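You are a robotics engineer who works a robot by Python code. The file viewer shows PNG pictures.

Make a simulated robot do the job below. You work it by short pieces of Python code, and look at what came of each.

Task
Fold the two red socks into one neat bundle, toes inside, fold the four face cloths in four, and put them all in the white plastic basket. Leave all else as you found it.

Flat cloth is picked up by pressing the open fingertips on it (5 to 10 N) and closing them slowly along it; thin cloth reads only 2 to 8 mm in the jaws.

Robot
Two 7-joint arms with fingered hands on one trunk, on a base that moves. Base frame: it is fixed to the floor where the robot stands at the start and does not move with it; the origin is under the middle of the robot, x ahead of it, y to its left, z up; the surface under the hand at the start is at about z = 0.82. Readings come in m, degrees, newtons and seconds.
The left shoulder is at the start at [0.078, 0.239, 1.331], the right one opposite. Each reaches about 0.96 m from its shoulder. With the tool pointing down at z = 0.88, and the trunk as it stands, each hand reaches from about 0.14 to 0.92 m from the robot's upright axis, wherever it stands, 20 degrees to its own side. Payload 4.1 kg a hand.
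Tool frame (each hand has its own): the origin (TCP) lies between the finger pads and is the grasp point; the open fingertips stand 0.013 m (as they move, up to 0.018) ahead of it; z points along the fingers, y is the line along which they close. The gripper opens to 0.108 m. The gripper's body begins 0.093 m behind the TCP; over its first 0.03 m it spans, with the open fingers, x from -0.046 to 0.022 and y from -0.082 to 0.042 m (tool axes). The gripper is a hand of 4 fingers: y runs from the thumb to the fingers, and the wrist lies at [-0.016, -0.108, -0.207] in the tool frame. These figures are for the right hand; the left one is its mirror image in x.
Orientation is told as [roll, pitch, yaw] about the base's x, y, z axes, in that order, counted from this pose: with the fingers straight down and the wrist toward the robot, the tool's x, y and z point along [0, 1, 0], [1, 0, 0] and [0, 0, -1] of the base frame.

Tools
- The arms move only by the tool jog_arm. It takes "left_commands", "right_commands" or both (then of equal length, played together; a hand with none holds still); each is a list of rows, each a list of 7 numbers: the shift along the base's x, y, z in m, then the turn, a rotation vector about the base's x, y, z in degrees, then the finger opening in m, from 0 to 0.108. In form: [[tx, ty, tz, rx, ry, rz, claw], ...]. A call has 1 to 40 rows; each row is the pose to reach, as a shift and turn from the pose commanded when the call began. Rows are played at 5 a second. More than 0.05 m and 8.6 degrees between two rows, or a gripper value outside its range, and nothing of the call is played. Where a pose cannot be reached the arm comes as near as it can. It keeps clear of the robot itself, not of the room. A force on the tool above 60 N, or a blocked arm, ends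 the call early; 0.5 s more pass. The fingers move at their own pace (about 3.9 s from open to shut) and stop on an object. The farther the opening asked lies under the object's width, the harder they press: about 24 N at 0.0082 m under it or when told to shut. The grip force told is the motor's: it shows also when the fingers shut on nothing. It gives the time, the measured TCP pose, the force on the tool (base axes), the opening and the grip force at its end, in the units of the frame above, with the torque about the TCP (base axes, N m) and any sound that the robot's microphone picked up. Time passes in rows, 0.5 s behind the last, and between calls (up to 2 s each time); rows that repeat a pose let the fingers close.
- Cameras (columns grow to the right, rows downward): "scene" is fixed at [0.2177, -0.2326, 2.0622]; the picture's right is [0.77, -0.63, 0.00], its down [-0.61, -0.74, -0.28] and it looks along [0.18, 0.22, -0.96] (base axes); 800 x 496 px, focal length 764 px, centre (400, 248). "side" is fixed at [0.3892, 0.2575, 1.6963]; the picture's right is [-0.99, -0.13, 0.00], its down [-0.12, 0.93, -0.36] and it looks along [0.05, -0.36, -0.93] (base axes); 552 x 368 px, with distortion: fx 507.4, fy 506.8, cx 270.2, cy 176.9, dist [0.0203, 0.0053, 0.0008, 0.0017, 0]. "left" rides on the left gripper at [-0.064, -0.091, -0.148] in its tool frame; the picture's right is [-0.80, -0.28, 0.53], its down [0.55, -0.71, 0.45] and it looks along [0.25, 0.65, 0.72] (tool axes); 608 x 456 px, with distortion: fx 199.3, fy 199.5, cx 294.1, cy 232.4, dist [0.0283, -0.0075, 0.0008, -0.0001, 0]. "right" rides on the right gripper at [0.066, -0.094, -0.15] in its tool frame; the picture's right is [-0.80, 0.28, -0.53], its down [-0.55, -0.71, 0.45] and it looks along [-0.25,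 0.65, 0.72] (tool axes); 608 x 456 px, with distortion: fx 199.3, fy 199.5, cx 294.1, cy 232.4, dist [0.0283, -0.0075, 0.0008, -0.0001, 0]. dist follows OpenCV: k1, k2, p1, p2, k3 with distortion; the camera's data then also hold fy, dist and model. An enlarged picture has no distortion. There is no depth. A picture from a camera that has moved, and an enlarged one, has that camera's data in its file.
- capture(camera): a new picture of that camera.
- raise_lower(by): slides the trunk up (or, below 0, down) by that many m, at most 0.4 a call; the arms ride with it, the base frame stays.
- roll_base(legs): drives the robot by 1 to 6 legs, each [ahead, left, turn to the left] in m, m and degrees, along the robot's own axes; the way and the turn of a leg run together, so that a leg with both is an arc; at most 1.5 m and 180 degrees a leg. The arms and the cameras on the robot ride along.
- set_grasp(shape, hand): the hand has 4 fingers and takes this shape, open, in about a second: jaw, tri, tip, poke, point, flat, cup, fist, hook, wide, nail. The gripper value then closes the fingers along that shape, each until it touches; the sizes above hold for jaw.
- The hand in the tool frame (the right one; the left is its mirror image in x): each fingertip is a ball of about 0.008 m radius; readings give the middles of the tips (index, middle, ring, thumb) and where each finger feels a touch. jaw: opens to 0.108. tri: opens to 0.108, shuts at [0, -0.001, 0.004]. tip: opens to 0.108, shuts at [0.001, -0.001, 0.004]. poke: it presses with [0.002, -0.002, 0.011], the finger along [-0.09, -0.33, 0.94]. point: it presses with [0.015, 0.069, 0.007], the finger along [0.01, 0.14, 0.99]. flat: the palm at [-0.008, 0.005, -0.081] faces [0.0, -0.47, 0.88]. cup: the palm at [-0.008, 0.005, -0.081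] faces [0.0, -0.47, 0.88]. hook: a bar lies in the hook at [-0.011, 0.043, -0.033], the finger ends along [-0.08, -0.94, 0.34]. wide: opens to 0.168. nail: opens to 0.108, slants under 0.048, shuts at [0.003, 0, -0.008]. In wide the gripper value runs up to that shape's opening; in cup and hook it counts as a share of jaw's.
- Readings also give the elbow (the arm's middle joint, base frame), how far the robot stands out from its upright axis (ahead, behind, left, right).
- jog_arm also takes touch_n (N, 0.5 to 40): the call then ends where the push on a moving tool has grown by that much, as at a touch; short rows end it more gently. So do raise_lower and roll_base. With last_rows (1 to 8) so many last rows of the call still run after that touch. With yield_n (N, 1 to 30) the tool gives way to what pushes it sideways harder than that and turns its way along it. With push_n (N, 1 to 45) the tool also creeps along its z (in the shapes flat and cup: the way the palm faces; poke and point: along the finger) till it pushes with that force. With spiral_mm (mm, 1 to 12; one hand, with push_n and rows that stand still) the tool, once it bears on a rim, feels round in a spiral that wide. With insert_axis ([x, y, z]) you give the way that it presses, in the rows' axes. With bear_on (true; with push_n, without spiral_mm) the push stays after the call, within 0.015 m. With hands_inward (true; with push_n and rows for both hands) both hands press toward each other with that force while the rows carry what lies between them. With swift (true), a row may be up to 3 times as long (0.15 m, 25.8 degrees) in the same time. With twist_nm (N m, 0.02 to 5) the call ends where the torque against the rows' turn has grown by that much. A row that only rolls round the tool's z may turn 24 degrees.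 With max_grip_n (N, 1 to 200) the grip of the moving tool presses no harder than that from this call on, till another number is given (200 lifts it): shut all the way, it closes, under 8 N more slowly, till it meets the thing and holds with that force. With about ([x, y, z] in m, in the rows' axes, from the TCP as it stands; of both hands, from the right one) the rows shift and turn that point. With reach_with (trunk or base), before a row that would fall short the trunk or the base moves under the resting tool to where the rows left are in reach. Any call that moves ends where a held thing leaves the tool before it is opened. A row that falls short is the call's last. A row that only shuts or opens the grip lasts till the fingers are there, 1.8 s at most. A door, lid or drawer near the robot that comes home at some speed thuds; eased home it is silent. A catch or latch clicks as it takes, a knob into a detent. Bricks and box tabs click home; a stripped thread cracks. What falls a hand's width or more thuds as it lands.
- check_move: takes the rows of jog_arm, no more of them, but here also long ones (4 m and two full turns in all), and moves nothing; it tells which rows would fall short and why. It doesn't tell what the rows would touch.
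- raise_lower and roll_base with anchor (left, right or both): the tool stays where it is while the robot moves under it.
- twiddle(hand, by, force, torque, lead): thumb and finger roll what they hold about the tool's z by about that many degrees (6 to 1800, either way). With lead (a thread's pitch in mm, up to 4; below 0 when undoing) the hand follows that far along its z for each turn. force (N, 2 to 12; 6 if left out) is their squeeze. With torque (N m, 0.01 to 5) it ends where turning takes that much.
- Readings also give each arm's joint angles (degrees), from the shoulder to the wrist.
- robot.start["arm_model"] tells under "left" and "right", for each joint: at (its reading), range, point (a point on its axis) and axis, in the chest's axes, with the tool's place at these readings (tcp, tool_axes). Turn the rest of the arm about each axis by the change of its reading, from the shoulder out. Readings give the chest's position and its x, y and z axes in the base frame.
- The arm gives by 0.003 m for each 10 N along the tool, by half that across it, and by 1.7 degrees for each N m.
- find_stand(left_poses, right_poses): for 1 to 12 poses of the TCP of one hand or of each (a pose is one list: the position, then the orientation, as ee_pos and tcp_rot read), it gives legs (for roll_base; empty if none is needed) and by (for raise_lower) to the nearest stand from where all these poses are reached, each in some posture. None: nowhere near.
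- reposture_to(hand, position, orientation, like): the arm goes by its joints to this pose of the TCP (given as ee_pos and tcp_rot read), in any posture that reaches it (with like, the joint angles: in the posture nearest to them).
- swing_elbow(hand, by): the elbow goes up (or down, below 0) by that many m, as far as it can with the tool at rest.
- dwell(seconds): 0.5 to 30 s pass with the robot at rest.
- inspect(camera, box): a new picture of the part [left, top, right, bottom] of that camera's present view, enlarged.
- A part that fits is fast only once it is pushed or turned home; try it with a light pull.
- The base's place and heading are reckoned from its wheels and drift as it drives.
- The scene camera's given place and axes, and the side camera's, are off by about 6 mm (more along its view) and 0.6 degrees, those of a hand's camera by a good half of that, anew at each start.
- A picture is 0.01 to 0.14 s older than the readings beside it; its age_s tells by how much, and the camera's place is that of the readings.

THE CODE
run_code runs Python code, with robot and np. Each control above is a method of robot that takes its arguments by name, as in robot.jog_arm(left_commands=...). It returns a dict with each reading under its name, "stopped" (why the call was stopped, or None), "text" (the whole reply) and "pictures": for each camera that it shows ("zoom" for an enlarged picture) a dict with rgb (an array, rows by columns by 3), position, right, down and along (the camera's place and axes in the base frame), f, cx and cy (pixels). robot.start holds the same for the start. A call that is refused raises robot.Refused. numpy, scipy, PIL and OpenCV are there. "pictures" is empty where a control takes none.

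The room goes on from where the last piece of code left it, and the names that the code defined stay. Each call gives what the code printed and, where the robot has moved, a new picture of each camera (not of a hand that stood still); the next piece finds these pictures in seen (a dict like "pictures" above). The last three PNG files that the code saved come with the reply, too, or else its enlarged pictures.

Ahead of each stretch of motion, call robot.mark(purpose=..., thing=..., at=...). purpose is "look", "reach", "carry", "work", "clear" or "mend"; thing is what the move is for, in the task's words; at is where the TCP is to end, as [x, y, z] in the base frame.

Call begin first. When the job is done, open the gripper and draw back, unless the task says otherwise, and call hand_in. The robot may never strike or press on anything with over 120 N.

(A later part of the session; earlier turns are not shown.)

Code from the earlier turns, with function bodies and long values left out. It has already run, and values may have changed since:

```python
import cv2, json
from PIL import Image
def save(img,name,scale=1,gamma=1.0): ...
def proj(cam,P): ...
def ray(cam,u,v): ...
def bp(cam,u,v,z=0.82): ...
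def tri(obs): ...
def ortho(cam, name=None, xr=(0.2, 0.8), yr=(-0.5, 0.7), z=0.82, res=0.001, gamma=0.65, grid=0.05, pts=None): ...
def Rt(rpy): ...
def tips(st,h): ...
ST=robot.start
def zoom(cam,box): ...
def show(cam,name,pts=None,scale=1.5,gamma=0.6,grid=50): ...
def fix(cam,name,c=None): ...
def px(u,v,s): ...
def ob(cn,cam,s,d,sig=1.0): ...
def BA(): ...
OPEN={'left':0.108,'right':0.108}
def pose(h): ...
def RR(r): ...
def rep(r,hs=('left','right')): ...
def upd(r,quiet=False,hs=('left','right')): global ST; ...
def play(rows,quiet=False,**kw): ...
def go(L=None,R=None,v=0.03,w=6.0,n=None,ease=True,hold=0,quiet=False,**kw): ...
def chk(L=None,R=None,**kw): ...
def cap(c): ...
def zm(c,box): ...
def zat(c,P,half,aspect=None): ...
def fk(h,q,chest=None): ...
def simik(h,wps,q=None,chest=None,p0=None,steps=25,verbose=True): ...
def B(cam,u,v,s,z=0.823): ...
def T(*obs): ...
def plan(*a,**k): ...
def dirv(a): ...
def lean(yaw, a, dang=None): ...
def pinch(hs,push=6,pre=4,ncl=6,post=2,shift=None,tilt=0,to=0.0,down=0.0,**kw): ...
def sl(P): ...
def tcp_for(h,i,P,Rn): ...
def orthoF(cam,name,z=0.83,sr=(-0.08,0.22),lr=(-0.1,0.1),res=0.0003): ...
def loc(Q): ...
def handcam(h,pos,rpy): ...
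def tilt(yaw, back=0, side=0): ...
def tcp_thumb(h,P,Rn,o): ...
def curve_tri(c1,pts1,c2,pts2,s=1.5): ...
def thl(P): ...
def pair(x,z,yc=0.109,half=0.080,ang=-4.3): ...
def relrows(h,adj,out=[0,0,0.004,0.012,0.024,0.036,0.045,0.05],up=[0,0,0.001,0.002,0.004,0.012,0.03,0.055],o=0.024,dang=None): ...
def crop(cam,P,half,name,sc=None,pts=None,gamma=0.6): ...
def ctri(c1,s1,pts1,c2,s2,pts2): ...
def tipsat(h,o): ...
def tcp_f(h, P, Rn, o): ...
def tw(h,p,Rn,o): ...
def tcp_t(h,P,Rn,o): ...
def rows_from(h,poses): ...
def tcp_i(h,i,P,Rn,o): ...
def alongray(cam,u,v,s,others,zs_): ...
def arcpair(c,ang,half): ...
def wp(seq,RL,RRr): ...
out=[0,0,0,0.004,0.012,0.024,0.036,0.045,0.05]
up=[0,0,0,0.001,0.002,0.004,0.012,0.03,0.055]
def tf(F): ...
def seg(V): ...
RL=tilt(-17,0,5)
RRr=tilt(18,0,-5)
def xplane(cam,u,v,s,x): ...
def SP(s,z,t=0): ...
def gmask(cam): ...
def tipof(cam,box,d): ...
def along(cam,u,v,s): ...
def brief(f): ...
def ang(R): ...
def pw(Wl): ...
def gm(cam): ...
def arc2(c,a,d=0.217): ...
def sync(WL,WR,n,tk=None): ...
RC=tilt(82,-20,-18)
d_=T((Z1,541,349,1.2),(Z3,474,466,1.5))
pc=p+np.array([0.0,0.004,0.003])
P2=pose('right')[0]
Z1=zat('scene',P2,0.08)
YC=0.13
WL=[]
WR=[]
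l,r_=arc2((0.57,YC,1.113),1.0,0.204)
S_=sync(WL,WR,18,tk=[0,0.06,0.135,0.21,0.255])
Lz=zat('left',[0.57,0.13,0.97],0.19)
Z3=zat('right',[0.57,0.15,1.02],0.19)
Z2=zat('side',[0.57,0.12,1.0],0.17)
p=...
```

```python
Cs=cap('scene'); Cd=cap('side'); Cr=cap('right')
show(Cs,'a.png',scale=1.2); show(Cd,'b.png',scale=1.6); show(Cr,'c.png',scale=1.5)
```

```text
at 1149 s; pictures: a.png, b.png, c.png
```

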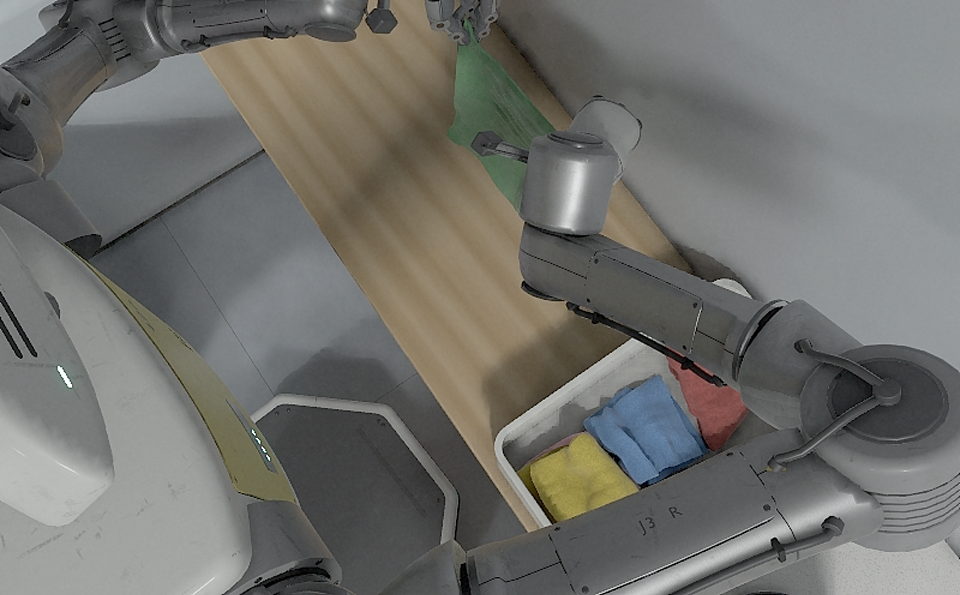

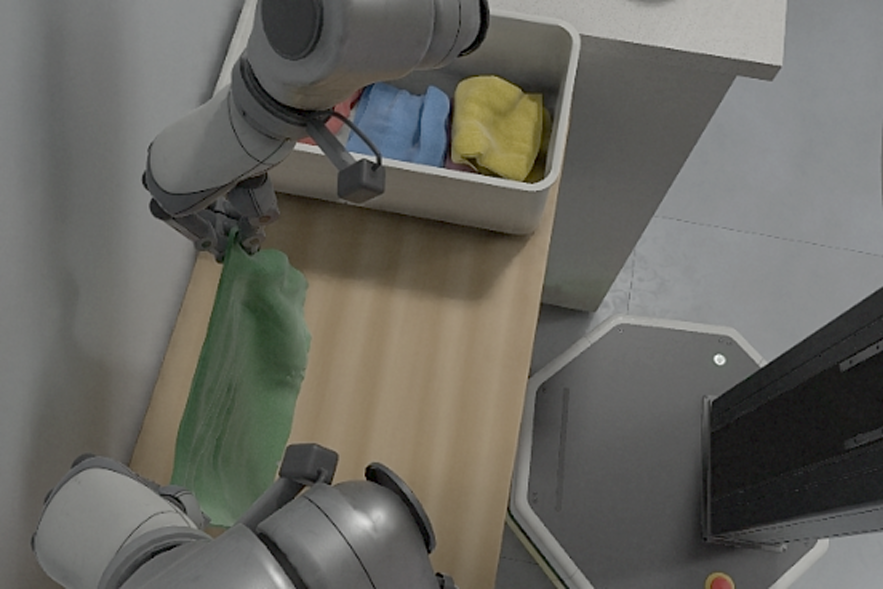

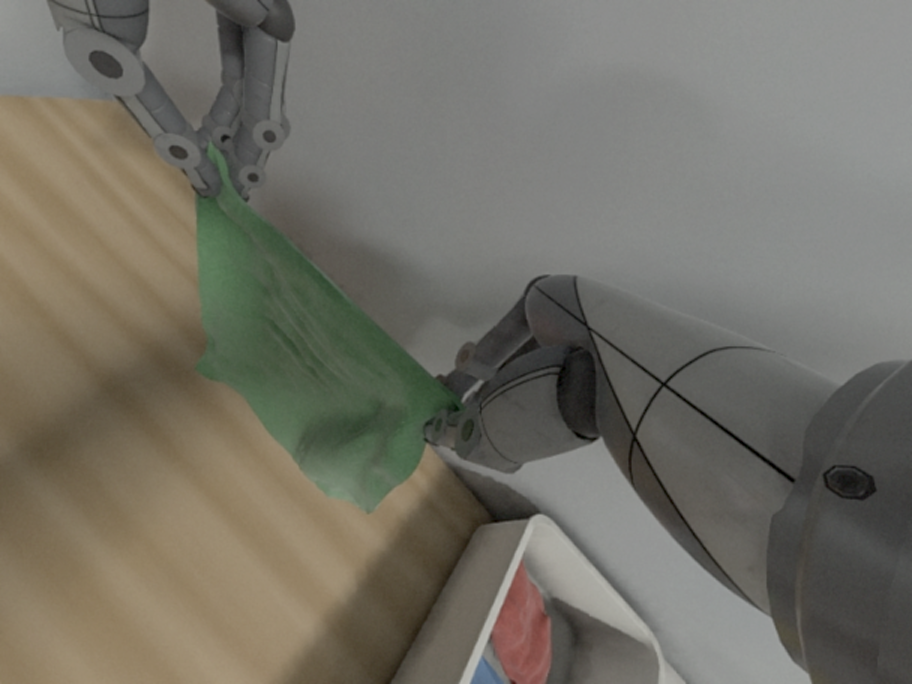

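```python
Z2=zat('side',(0.56,0.10,0.97),0.15); show(Z2,'a.png',scale=1.6)
Z3=zat('right',(0.56,0.10,0.95),0.13); show(Z3,'b.png',scale=1.5)
Lz=zat('left',(0.56,0.13,0.95),0.15); show(Lz,'c.png',scale=1.5)
```

```text
at 1149 s; pictures: a.png, b.png, c.png
```

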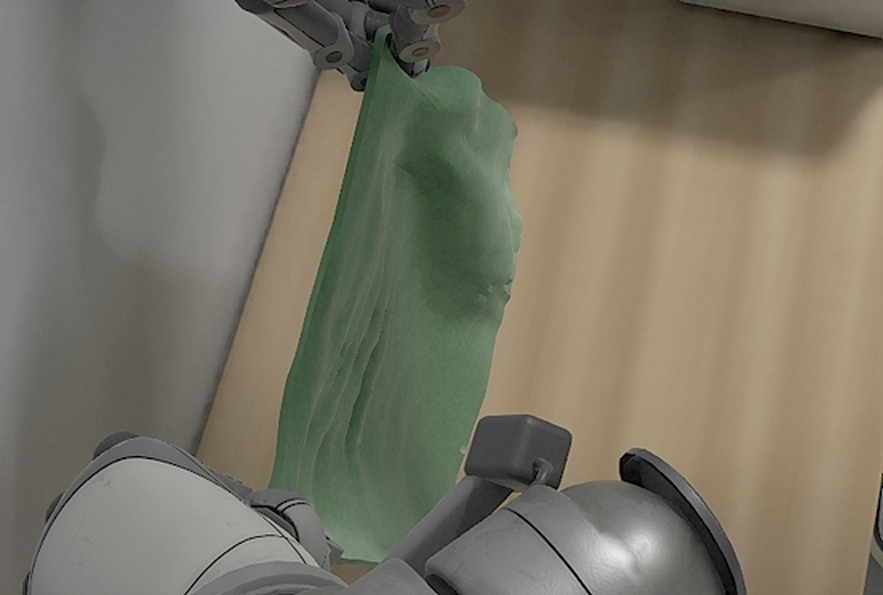

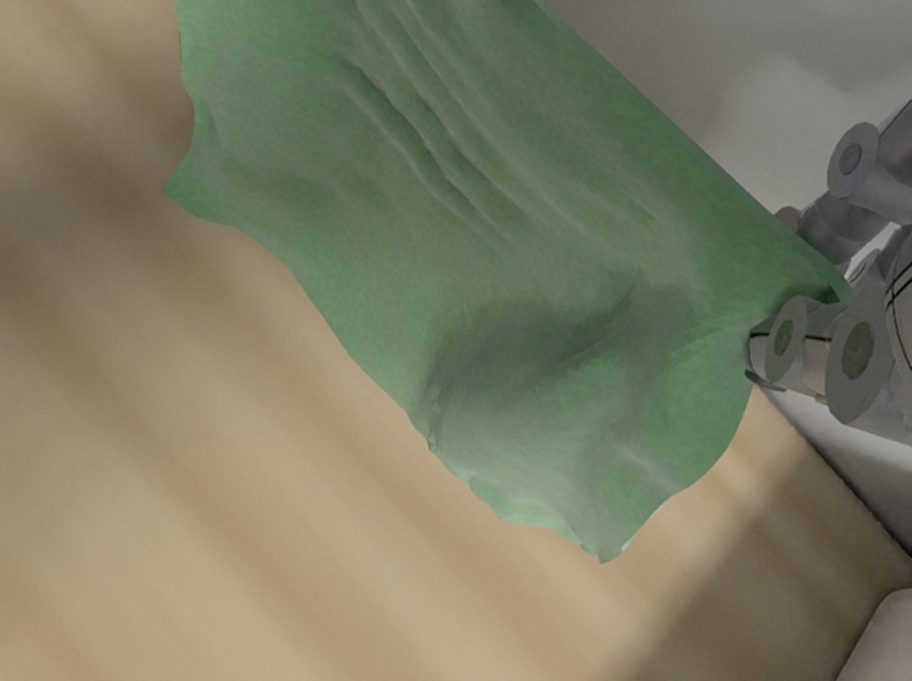

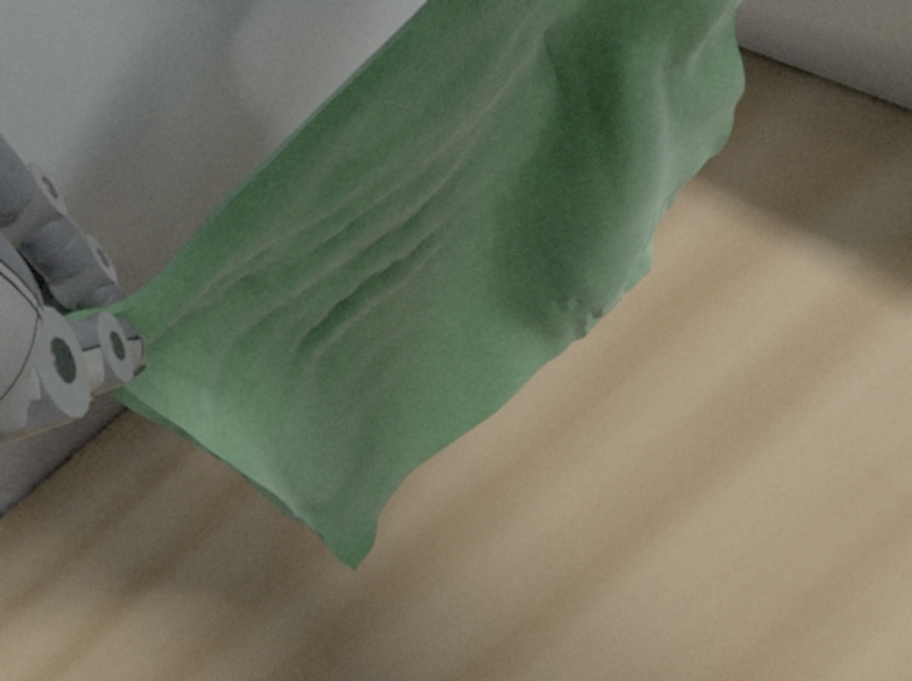

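```python
print('crinkle',T((Z2,497,292,1.6),(Z3,433,420,1.5),(Lz,578,315,1.5)))
print('BL',T((Z3,165,188,1.5),(Lz,356,568,1.5)))
print('BR',T((Z3,604,562,1.5),(Z2,516,130,1.6)))
print('BR2',T((Z3,604,562,1.5),(Lz,742,80,1.5)))
print('mid',T((Z3,502,519,1.5),(Z2,521,226,1.6)))
print('mid',T((Z3,502,519,1.5),(Lz,650,268,1.5)))
P=T((Z2,497,292,1.6),(Z3,433,420,1.5),(Lz,578,315,1.5))[0]
A=zat('side',P,0.06); show(A,'a.png',scale=1.6)
Bz=zat('right',P,0.07); show(Bz,'b.png',scale=1.5)
Cz=zat('left',P,0.08); show(Cz,'c.png',scale=1.5)
```

```text
crinkle (array([0.5412, 0.0842, 0.9295]), np.float64(1.2))
BL (array([0.5385, 0.233 , 0.8971]), np.float64(0.8))
BR (array([0.5384, 0.0067, 0.9737]), np.float64(0.7))
BR2 (array([0.5329, 0.014 , 1.0167]), np.float64(9.5))
mid (array([0.5406, 0.038 , 0.8996]), np.float64(0.7))
mid (array([0.5398, 0.0382, 0.9059]), np.float64(0.2))
at 1149 s; pictures: a.png, b.png, c.png
```

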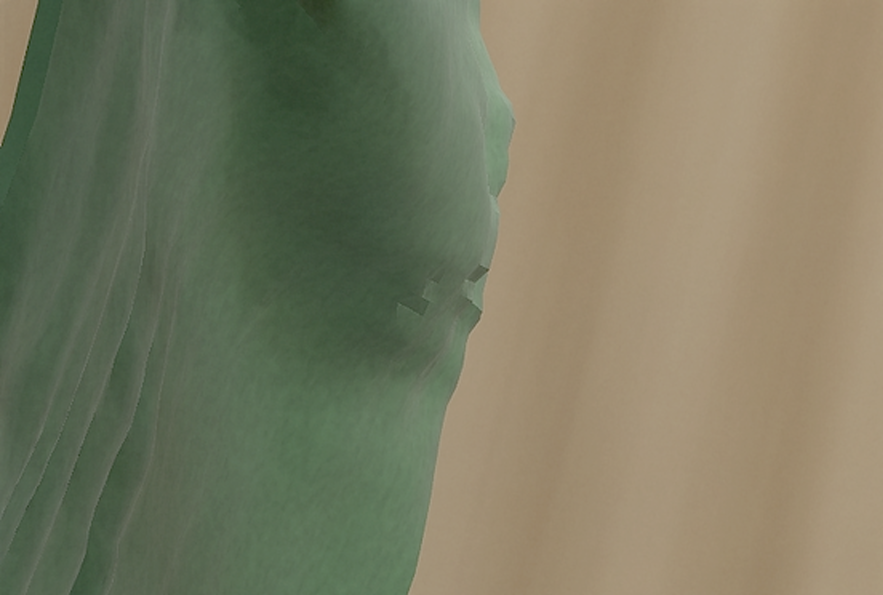

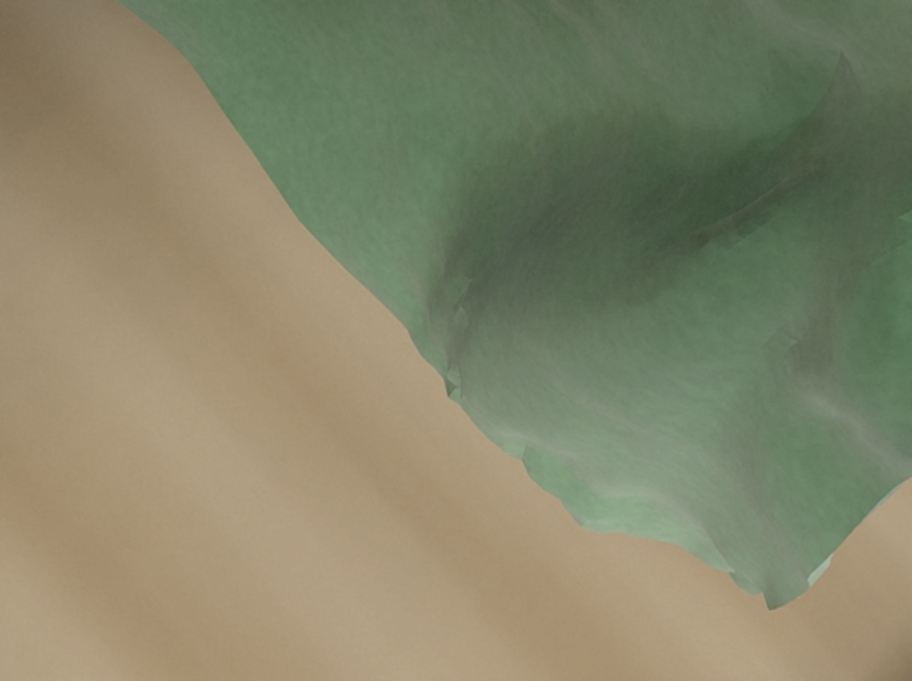

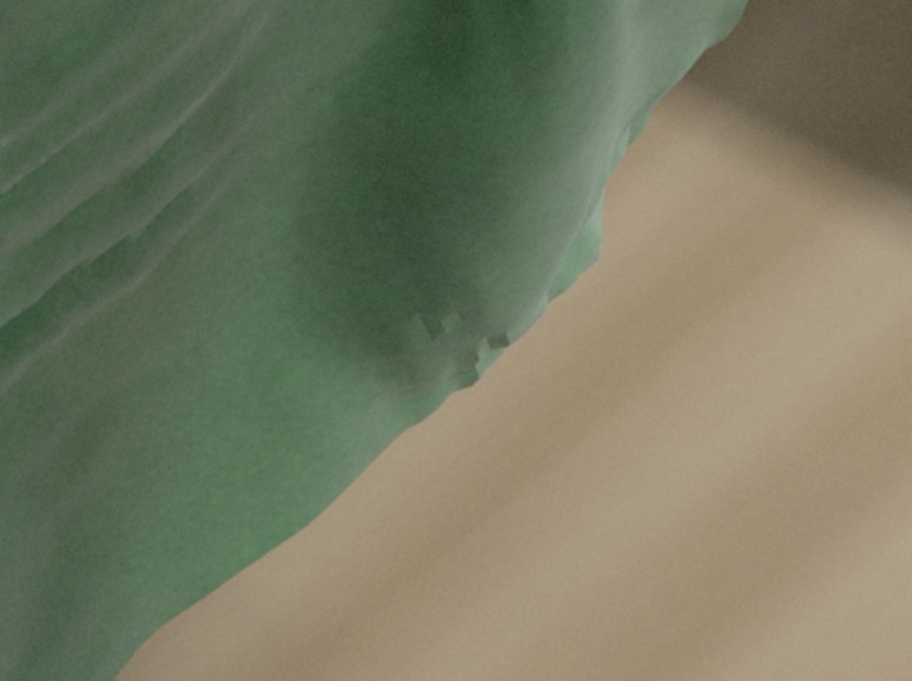

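```python
r=robot.dwell(seconds=1.0); upd(r,False,('left','right'))
Z2=zat('side',(0.56,0.10,0.97),0.15); show(Z2,'a.png',scale=1.6)
Z3=zat('right',(0.56,0.10,0.95),0.13); show(Z3,'b.png',scale=1.5)
Lz=zat('left',(0.56,0.13,0.95),0.17); show(Lz,'c.png',scale=1.5)
```

```text
t 1150.3 stopped: None
  left [0.5704, 0.2306, 1.1152] [-4.7, -0.2, -17.3] F [-0.1, -1.8, 1.5] w 0.001 g 24.1 q [21.7, 40.6, -20.8, 129.5, 38.0, -88.4, 33.6]
  right [0.5701, 0.0278, 1.1108] [4.8, 0.0, 17.9] F [-1.7, 3.4, -0.3] w 0.0 g 23.7 q [92.0, 39.6, -109.1, 121.7, 32.9, -56.9, 111.1]
  | left_mean force: [-0.07, -1.86, 1.45]
  | right_mean force: [-1.72, 3.32, -0.41]
at 1150 s; pictures: scene, side, a.png, b.png, c.png
```

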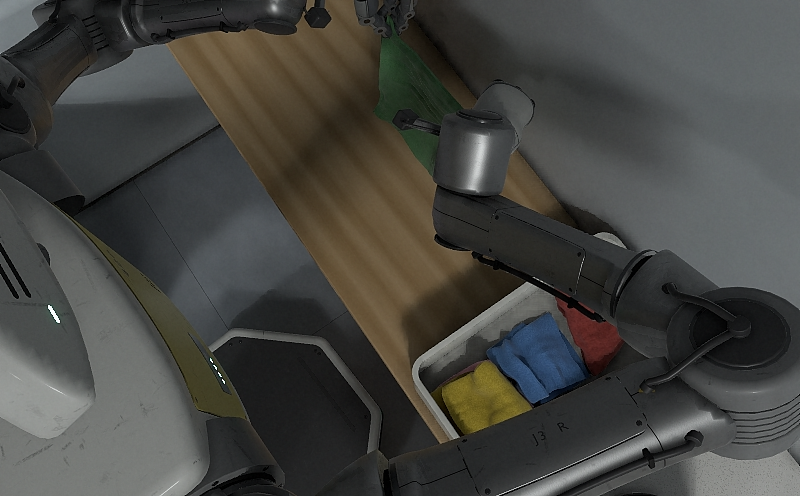

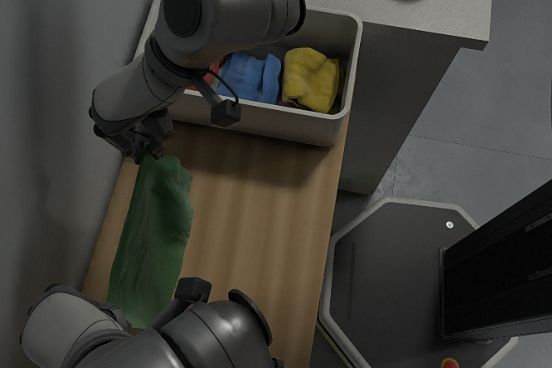

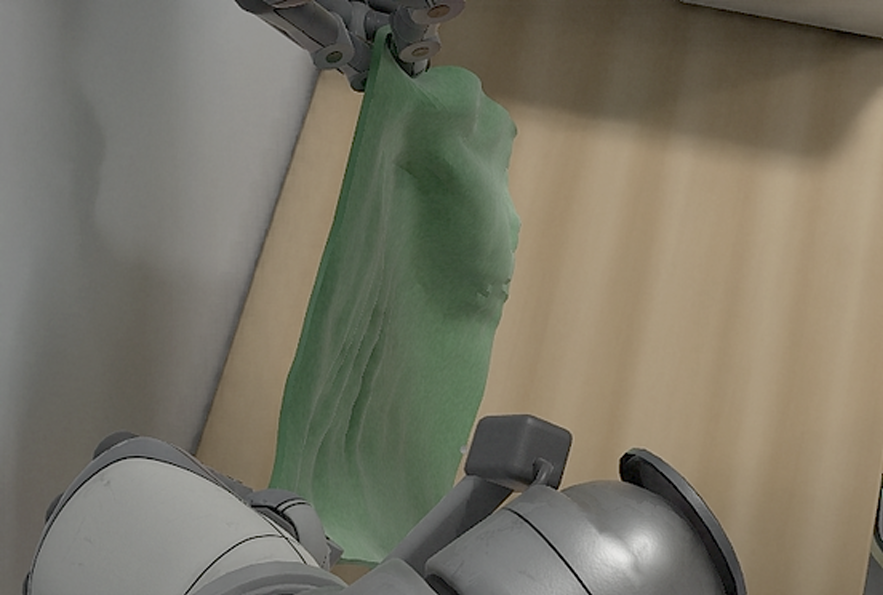

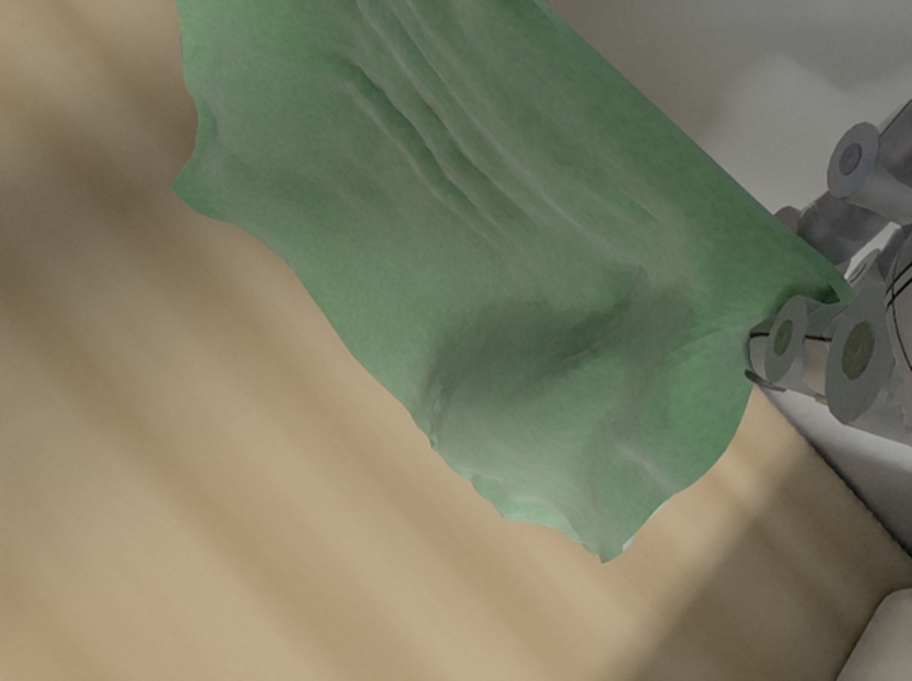

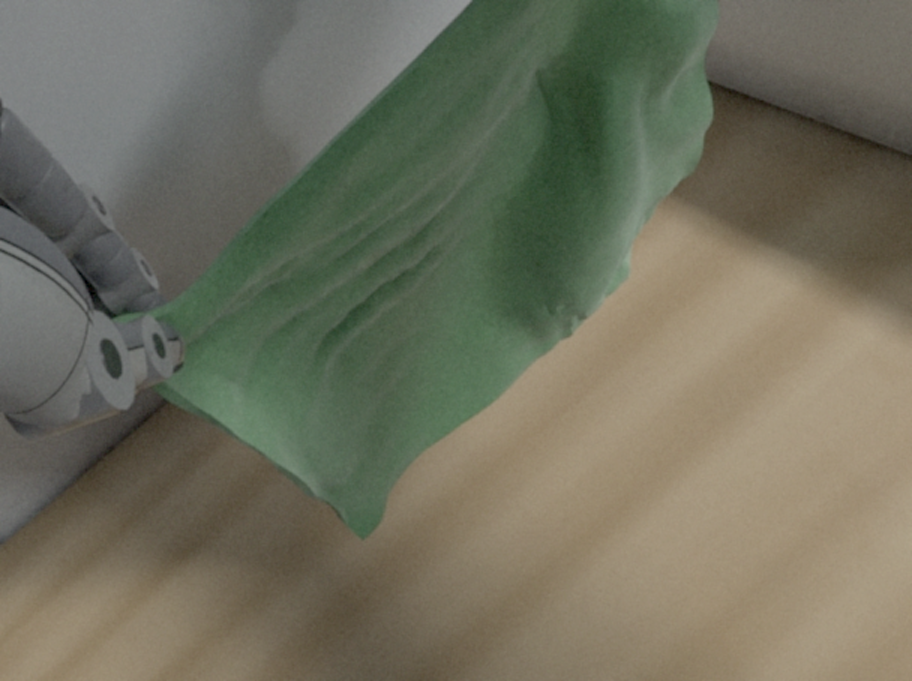

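```python
P=np.array([0.54,0.04,0.94])
def enh(cam,name,scale,g=0.6):
    im=np.asarray(cam['rgb']).astype(np.float32)/255
    im=im**g; lo,hi=np.percentile(im,1),np.percentile(im,99.7); im=((im-lo)/(hi-lo)).clip(0,1)
    im=cv2.resize((im*255).astype(np.uint8),None,fx=scale,fy=scale,interpolation=cv2.INTER_CUBIC)
    Image.fromarray(im).save(name)
A=zat('side',P,0.075); enh(A,'a.png',1.6)
Bz=zat('right',P,0.055); enh(Bz,'b.png',1.5)
Cz=zat('left',P,0.09); enh(Cz,'c.png',1.5)
print(A['position'],Bz['position'],Cz['position'])
```

```text
[0.3882 0.2577 1.6958] [0.4697 0.0543 1.2616] [0.4618 0.2085 1.2735]
at 1150 s; pictures: a.png, b.png, c.png
```

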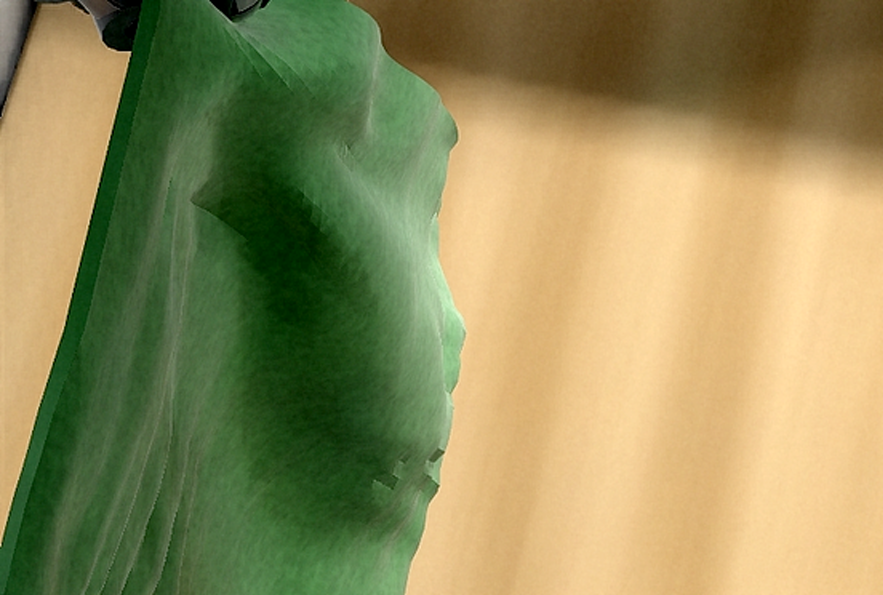

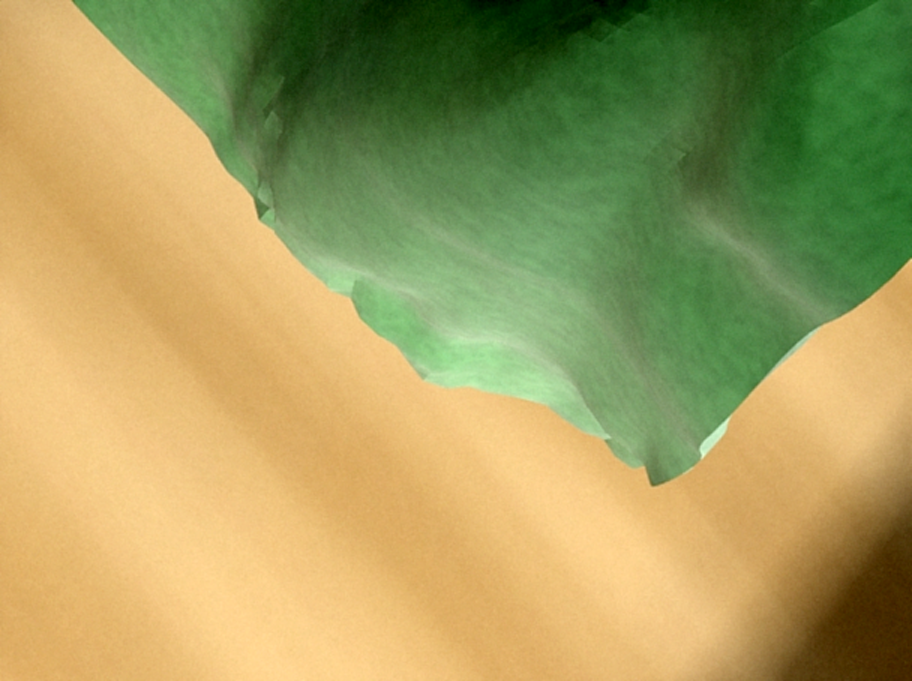

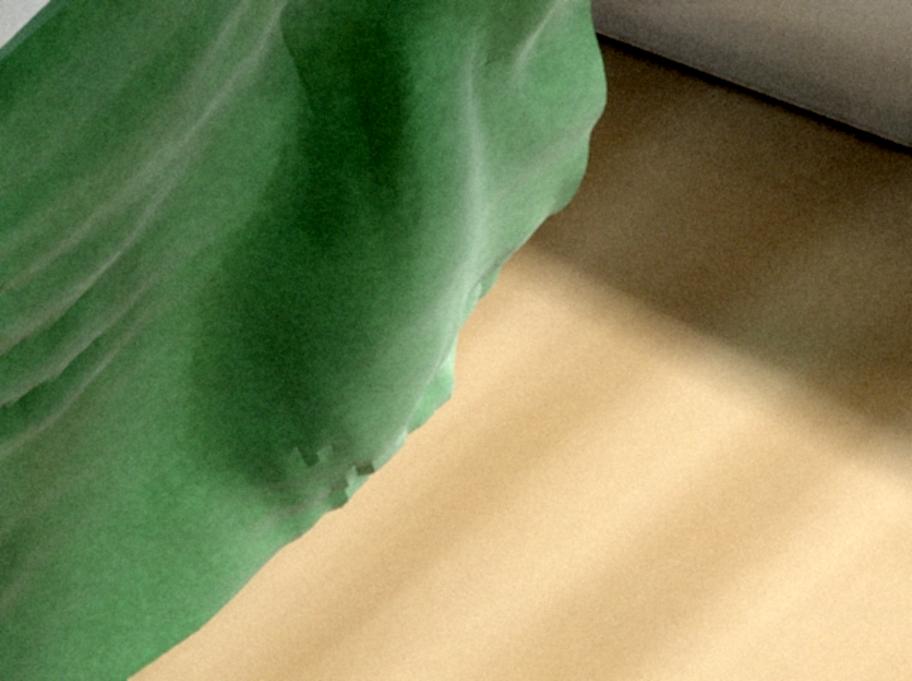

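```python
def shake_rows(seq,slack=0.007):
    rows={}
    for h,sg in (('left',-1),('right',1)):
        rows[h]=np.array([[dx,sg*slack*k,dz,0,0,0,OPEN[h]] for dx,dz,k in seq])
    return rows
seq=[(0.01,-0.01,1),(-0.08,0.07,1),(0.01,-0.02,1),(-0.08,0.07,1),(0.01,-0.02,1),(0.0,-0.0,1),(0.0,0.0,0.5)]
rows=shake_rows(seq)
print(OPEN)
r=robot.check_move(left_commands=rows['left'].tolist(),right_commands=rows['right'].tolist()); print(r['text'])
for h in ('left','right'):
    p,R=pose(h)
    print(h, simik(h,[(p+np.array([dx,0,dz]),R) for dx,dz,k in seq[:3]]))
```

```text
{'left': 0.0, 'right': 0.0}
every row is in reach
left fingertips at the last pose, as now bent (base frame): [[0.58, 0.221, 1.11], [0.579, 0.237, 1.111], [0.581, 0.253, 1.112], [0.569, 0.225, 1.115]]
right fingertips at the last pose, as now bent (base frame): [[0.571, 0.042, 1.107], [0.574, 0.019, 1.106], [0.577, 0.005, 1.109], [0.564, 0.03, 1.108]]
left [0.58  0.231 1.105] err 0.000 q [ 22.  40. -22. 126.  37. -86.  32.] elbow [0.241 0.465 1.143] wrist [0.486 0.295 1.31 ]
left [0.49  0.231 1.185] err 0.013 q [  21.   44.  -14.  144.   46. -101.   43.] elbow [0.232 0.492 1.163] wrist [0.407 0.299 1.385]
left [0.58  0.231 1.095] err 0.000 q [ 21.  39. -22. 125.  36. -85.  31.] elbow [0.236 0.462 1.138] wrist [0.486 0.295 1.3  ]
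left [ 21.2641  39.1358 -21.9068 125.4938  36.4033 -85.4726  31.3402]
right [0.58  0.028 1.101] err 0.000 q [  91.   39. -109.  118.   33.  -55.  110.] elbow [ 0.46  -0.342  1.458] wrist [ 0.487 -0.037  1.306]
right [0.49  0.028 1.181] err 0.000 q [  99.   43. -106.  138.   38.  -66.  117.] elbow [ 0.448 -0.348  1.519] wrist [ 0.397 -0.037  1.386]
right [0.58  0.028 1.091] err 0.000 q [  90.   38. -110.  118.   31.  -55.  110.] elbow [ 0.461 -0.341  1.45 ] wrist [ 0.487 -0.037  1.296]
right [  89.7756   38.3178 -109.796   117.7134   31.4905  -54.7017  110.316 ]
at 1150 s; pictures: scene, side
```

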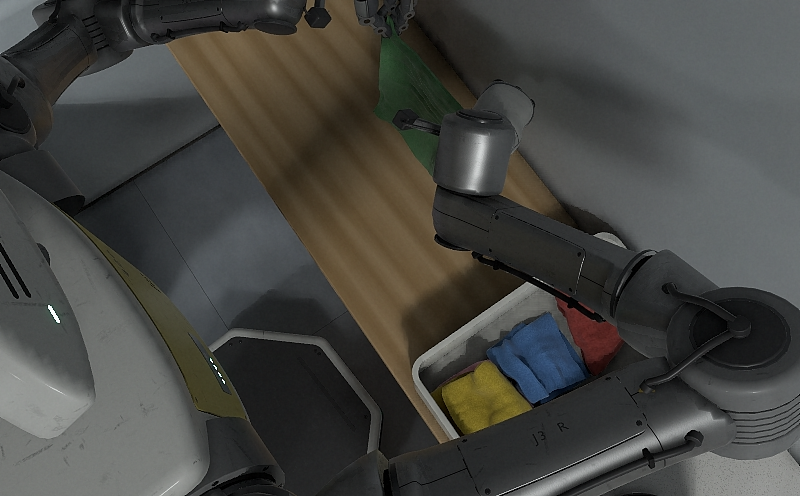

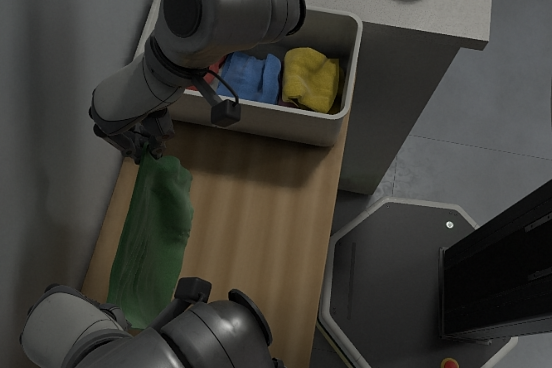

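```python
for h in ('left','right'): print(h,np.round(pose(h)[0],4))
seq=[(0.02,-0.03,1),(-0.05,0.055,1),(0.02,-0.035,1),(-0.05,0.055,1),(0.02,-0.035,1),(0.02,-0.01,1),(0.02,-0.01,0.3),(0.02,-0.01,0.3)]
rows=shake_rows(seq)
r=robot.check_move(left_commands=rows['left'].tolist(),right_commands=rows['right'].tolist()); print(r['text'].split('\n')[0])
assert 'every row' in r['text']
robot.mark(purpose='mend',thing='green face cloth',at=[0.59,0.228,1.105])
r=play(rows,swift=True)
Z2=zat('side',(0.57,0.10,0.97),0.15); show(Z2,'a.png',scale=1.6)
Z3=zat('right',(0.57,0.10,0.95),0.14); show(Z3,'b.png',scale=1.5)
Lz=zat('left',(0.57,0.13,0.95),0.17); show(Lz,'c.png',scale=1.5)
```

```text
left [0.5704 0.2306 1.1152]
right [0.5701 0.0278 1.1108]
every row is in reach
t 1153.2 stopped: None
  left [0.5892, 0.2294, 1.1051] [-4.6, -0.2, -17.3] F [0.1, -0.4, 1.9] w 0.001 g 24.0 q [22.8, 39.2, -21.4, 125.6, 37.3, -86.8, 31.7]
  right [0.5895, 0.0297, 1.1009] [4.8, 0.0, 17.9] F [-1.6, 1.4, -0.1] w 0.0 g 24.2 q [90.9, 38.7, -108.9, 117.7, 33.3, -54.6, 109.1]
  | left joints allow a turn about the tool's z of: [220.0, -50.0]
  | right joints allow a turn about the tool's z of: [100.0, -250.0]
at 1156 s; pictures: scene, right, left, side, a.png, b.png, c.png
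```

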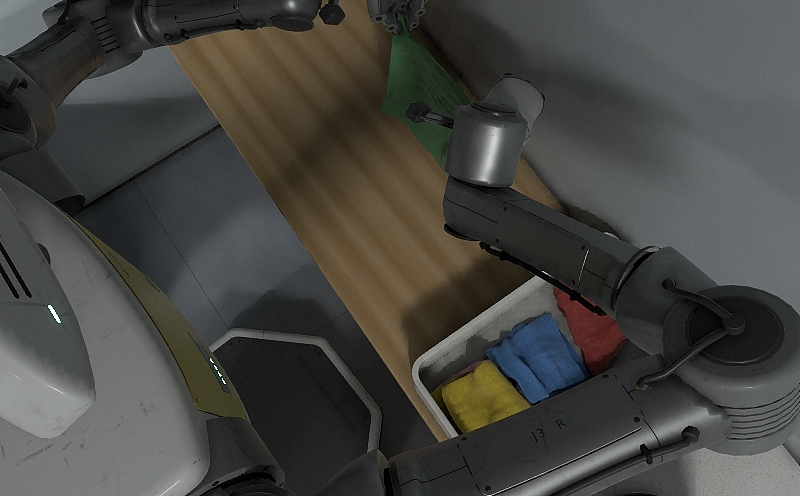

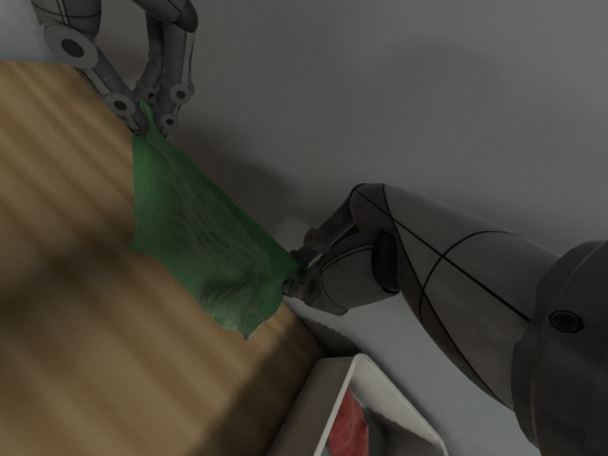

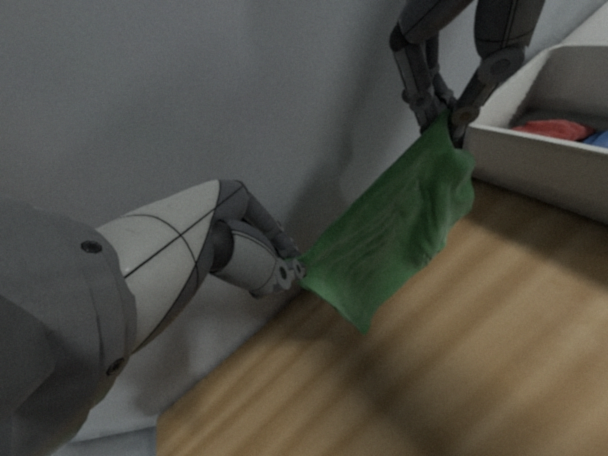

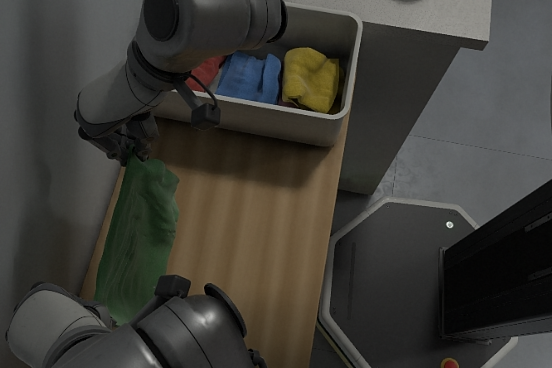

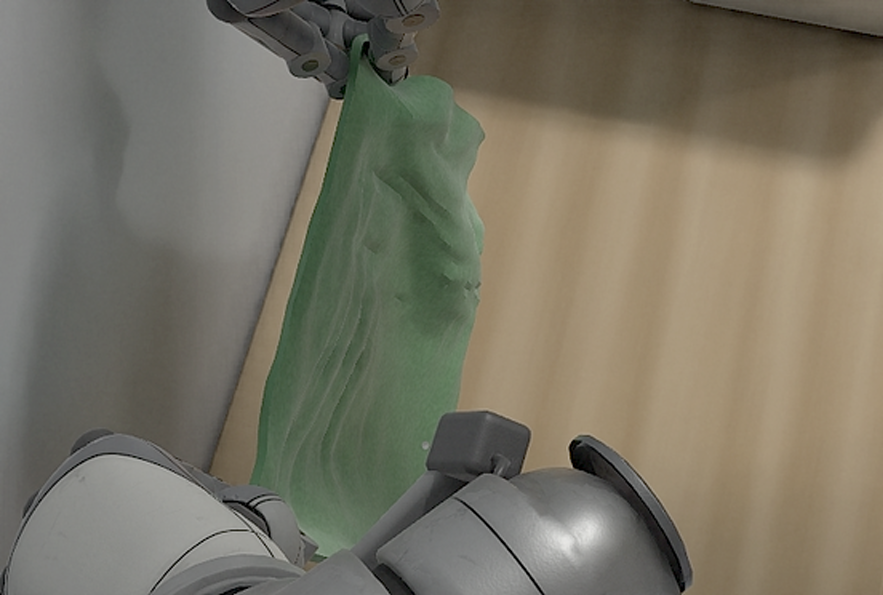

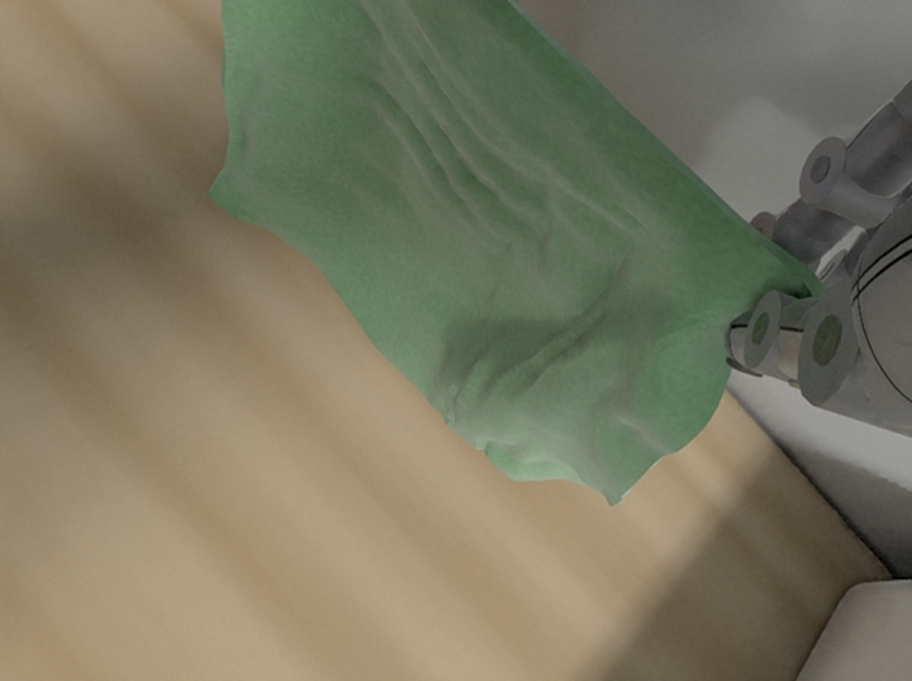

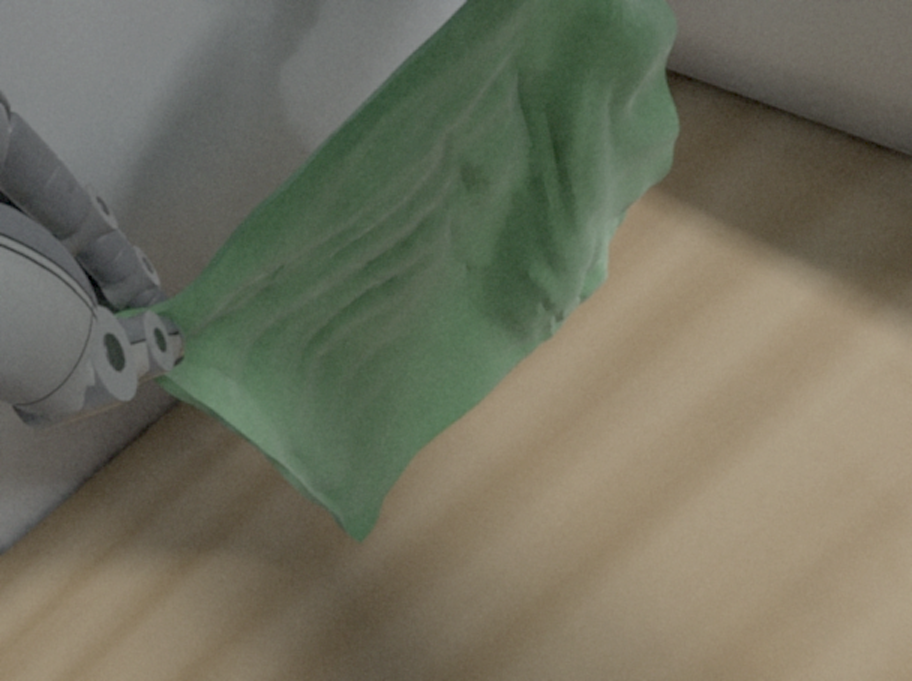

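```python
YC=0.13
seq=[(0.603,1.072),(0.590,1.040),(0.548,1.007),(0.503,0.970),(0.462,0.935)]
WL=[((x,YC+0.101,z),RL,0.0) for x,z in seq]; WR=[((x,YC-0.101,z-0.003),RRr,0.0) for x,z in seq]
S_=sync(WL,WR,16,tk=[0,0.045,0.09,0.145,0.205,0.26])
rows={h:rows_from(h,S_[h]) for h in S_}
r=robot.check_move(left_commands=rows['left'].tolist(),right_commands=rows['right'].tolist()); print(r['text'].split('\n')[0])
assert 'every row' in r['text']
robot.mark(purpose='mend',thing='green face cloth',at=[0.462,0.231,0.935])
r=play(rows)
Z2=zat('side',(0.54,0.10,0.83),0.13); show(Z2,'a.png',scale=1.6)
Z3=zat('right',(0.54,0.08,0.83),0.12); show(Z3,'b.png',scale=1.5)
Lz=zat('left',(0.54,0.10,0.83),0.14); show(Lz,'c.png',scale=1.5)
```

```text
every row is in reach
t 1161.3 stopped: None
  left [0.4613, 0.2302, 0.936] [-5.3, 0.0, -16.9] F [-0.2, -1.5, 1.4] w 0.001 g 23.8 q [-4.5, 35.3, -28.5, 126.9, 17.5, -66.8, 27.1]
  right [0.462, 0.0294, 0.9331] [5.2, -0.1, 18.0] F [-0.9, 0.7, -0.9] w 0.0 g 23.4 q [68.4, 29.6, -116.3, 116.9, 6.6, -67.4, 120.6]
  | left joints allow a turn about the tool's z of: [290.0, -100.0]
  | right joints allow a turn about the tool's z of: [80.0, -290.0]
at 1161 s; pictures: scene, right, left, side, a.png, b.png, c.png
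```

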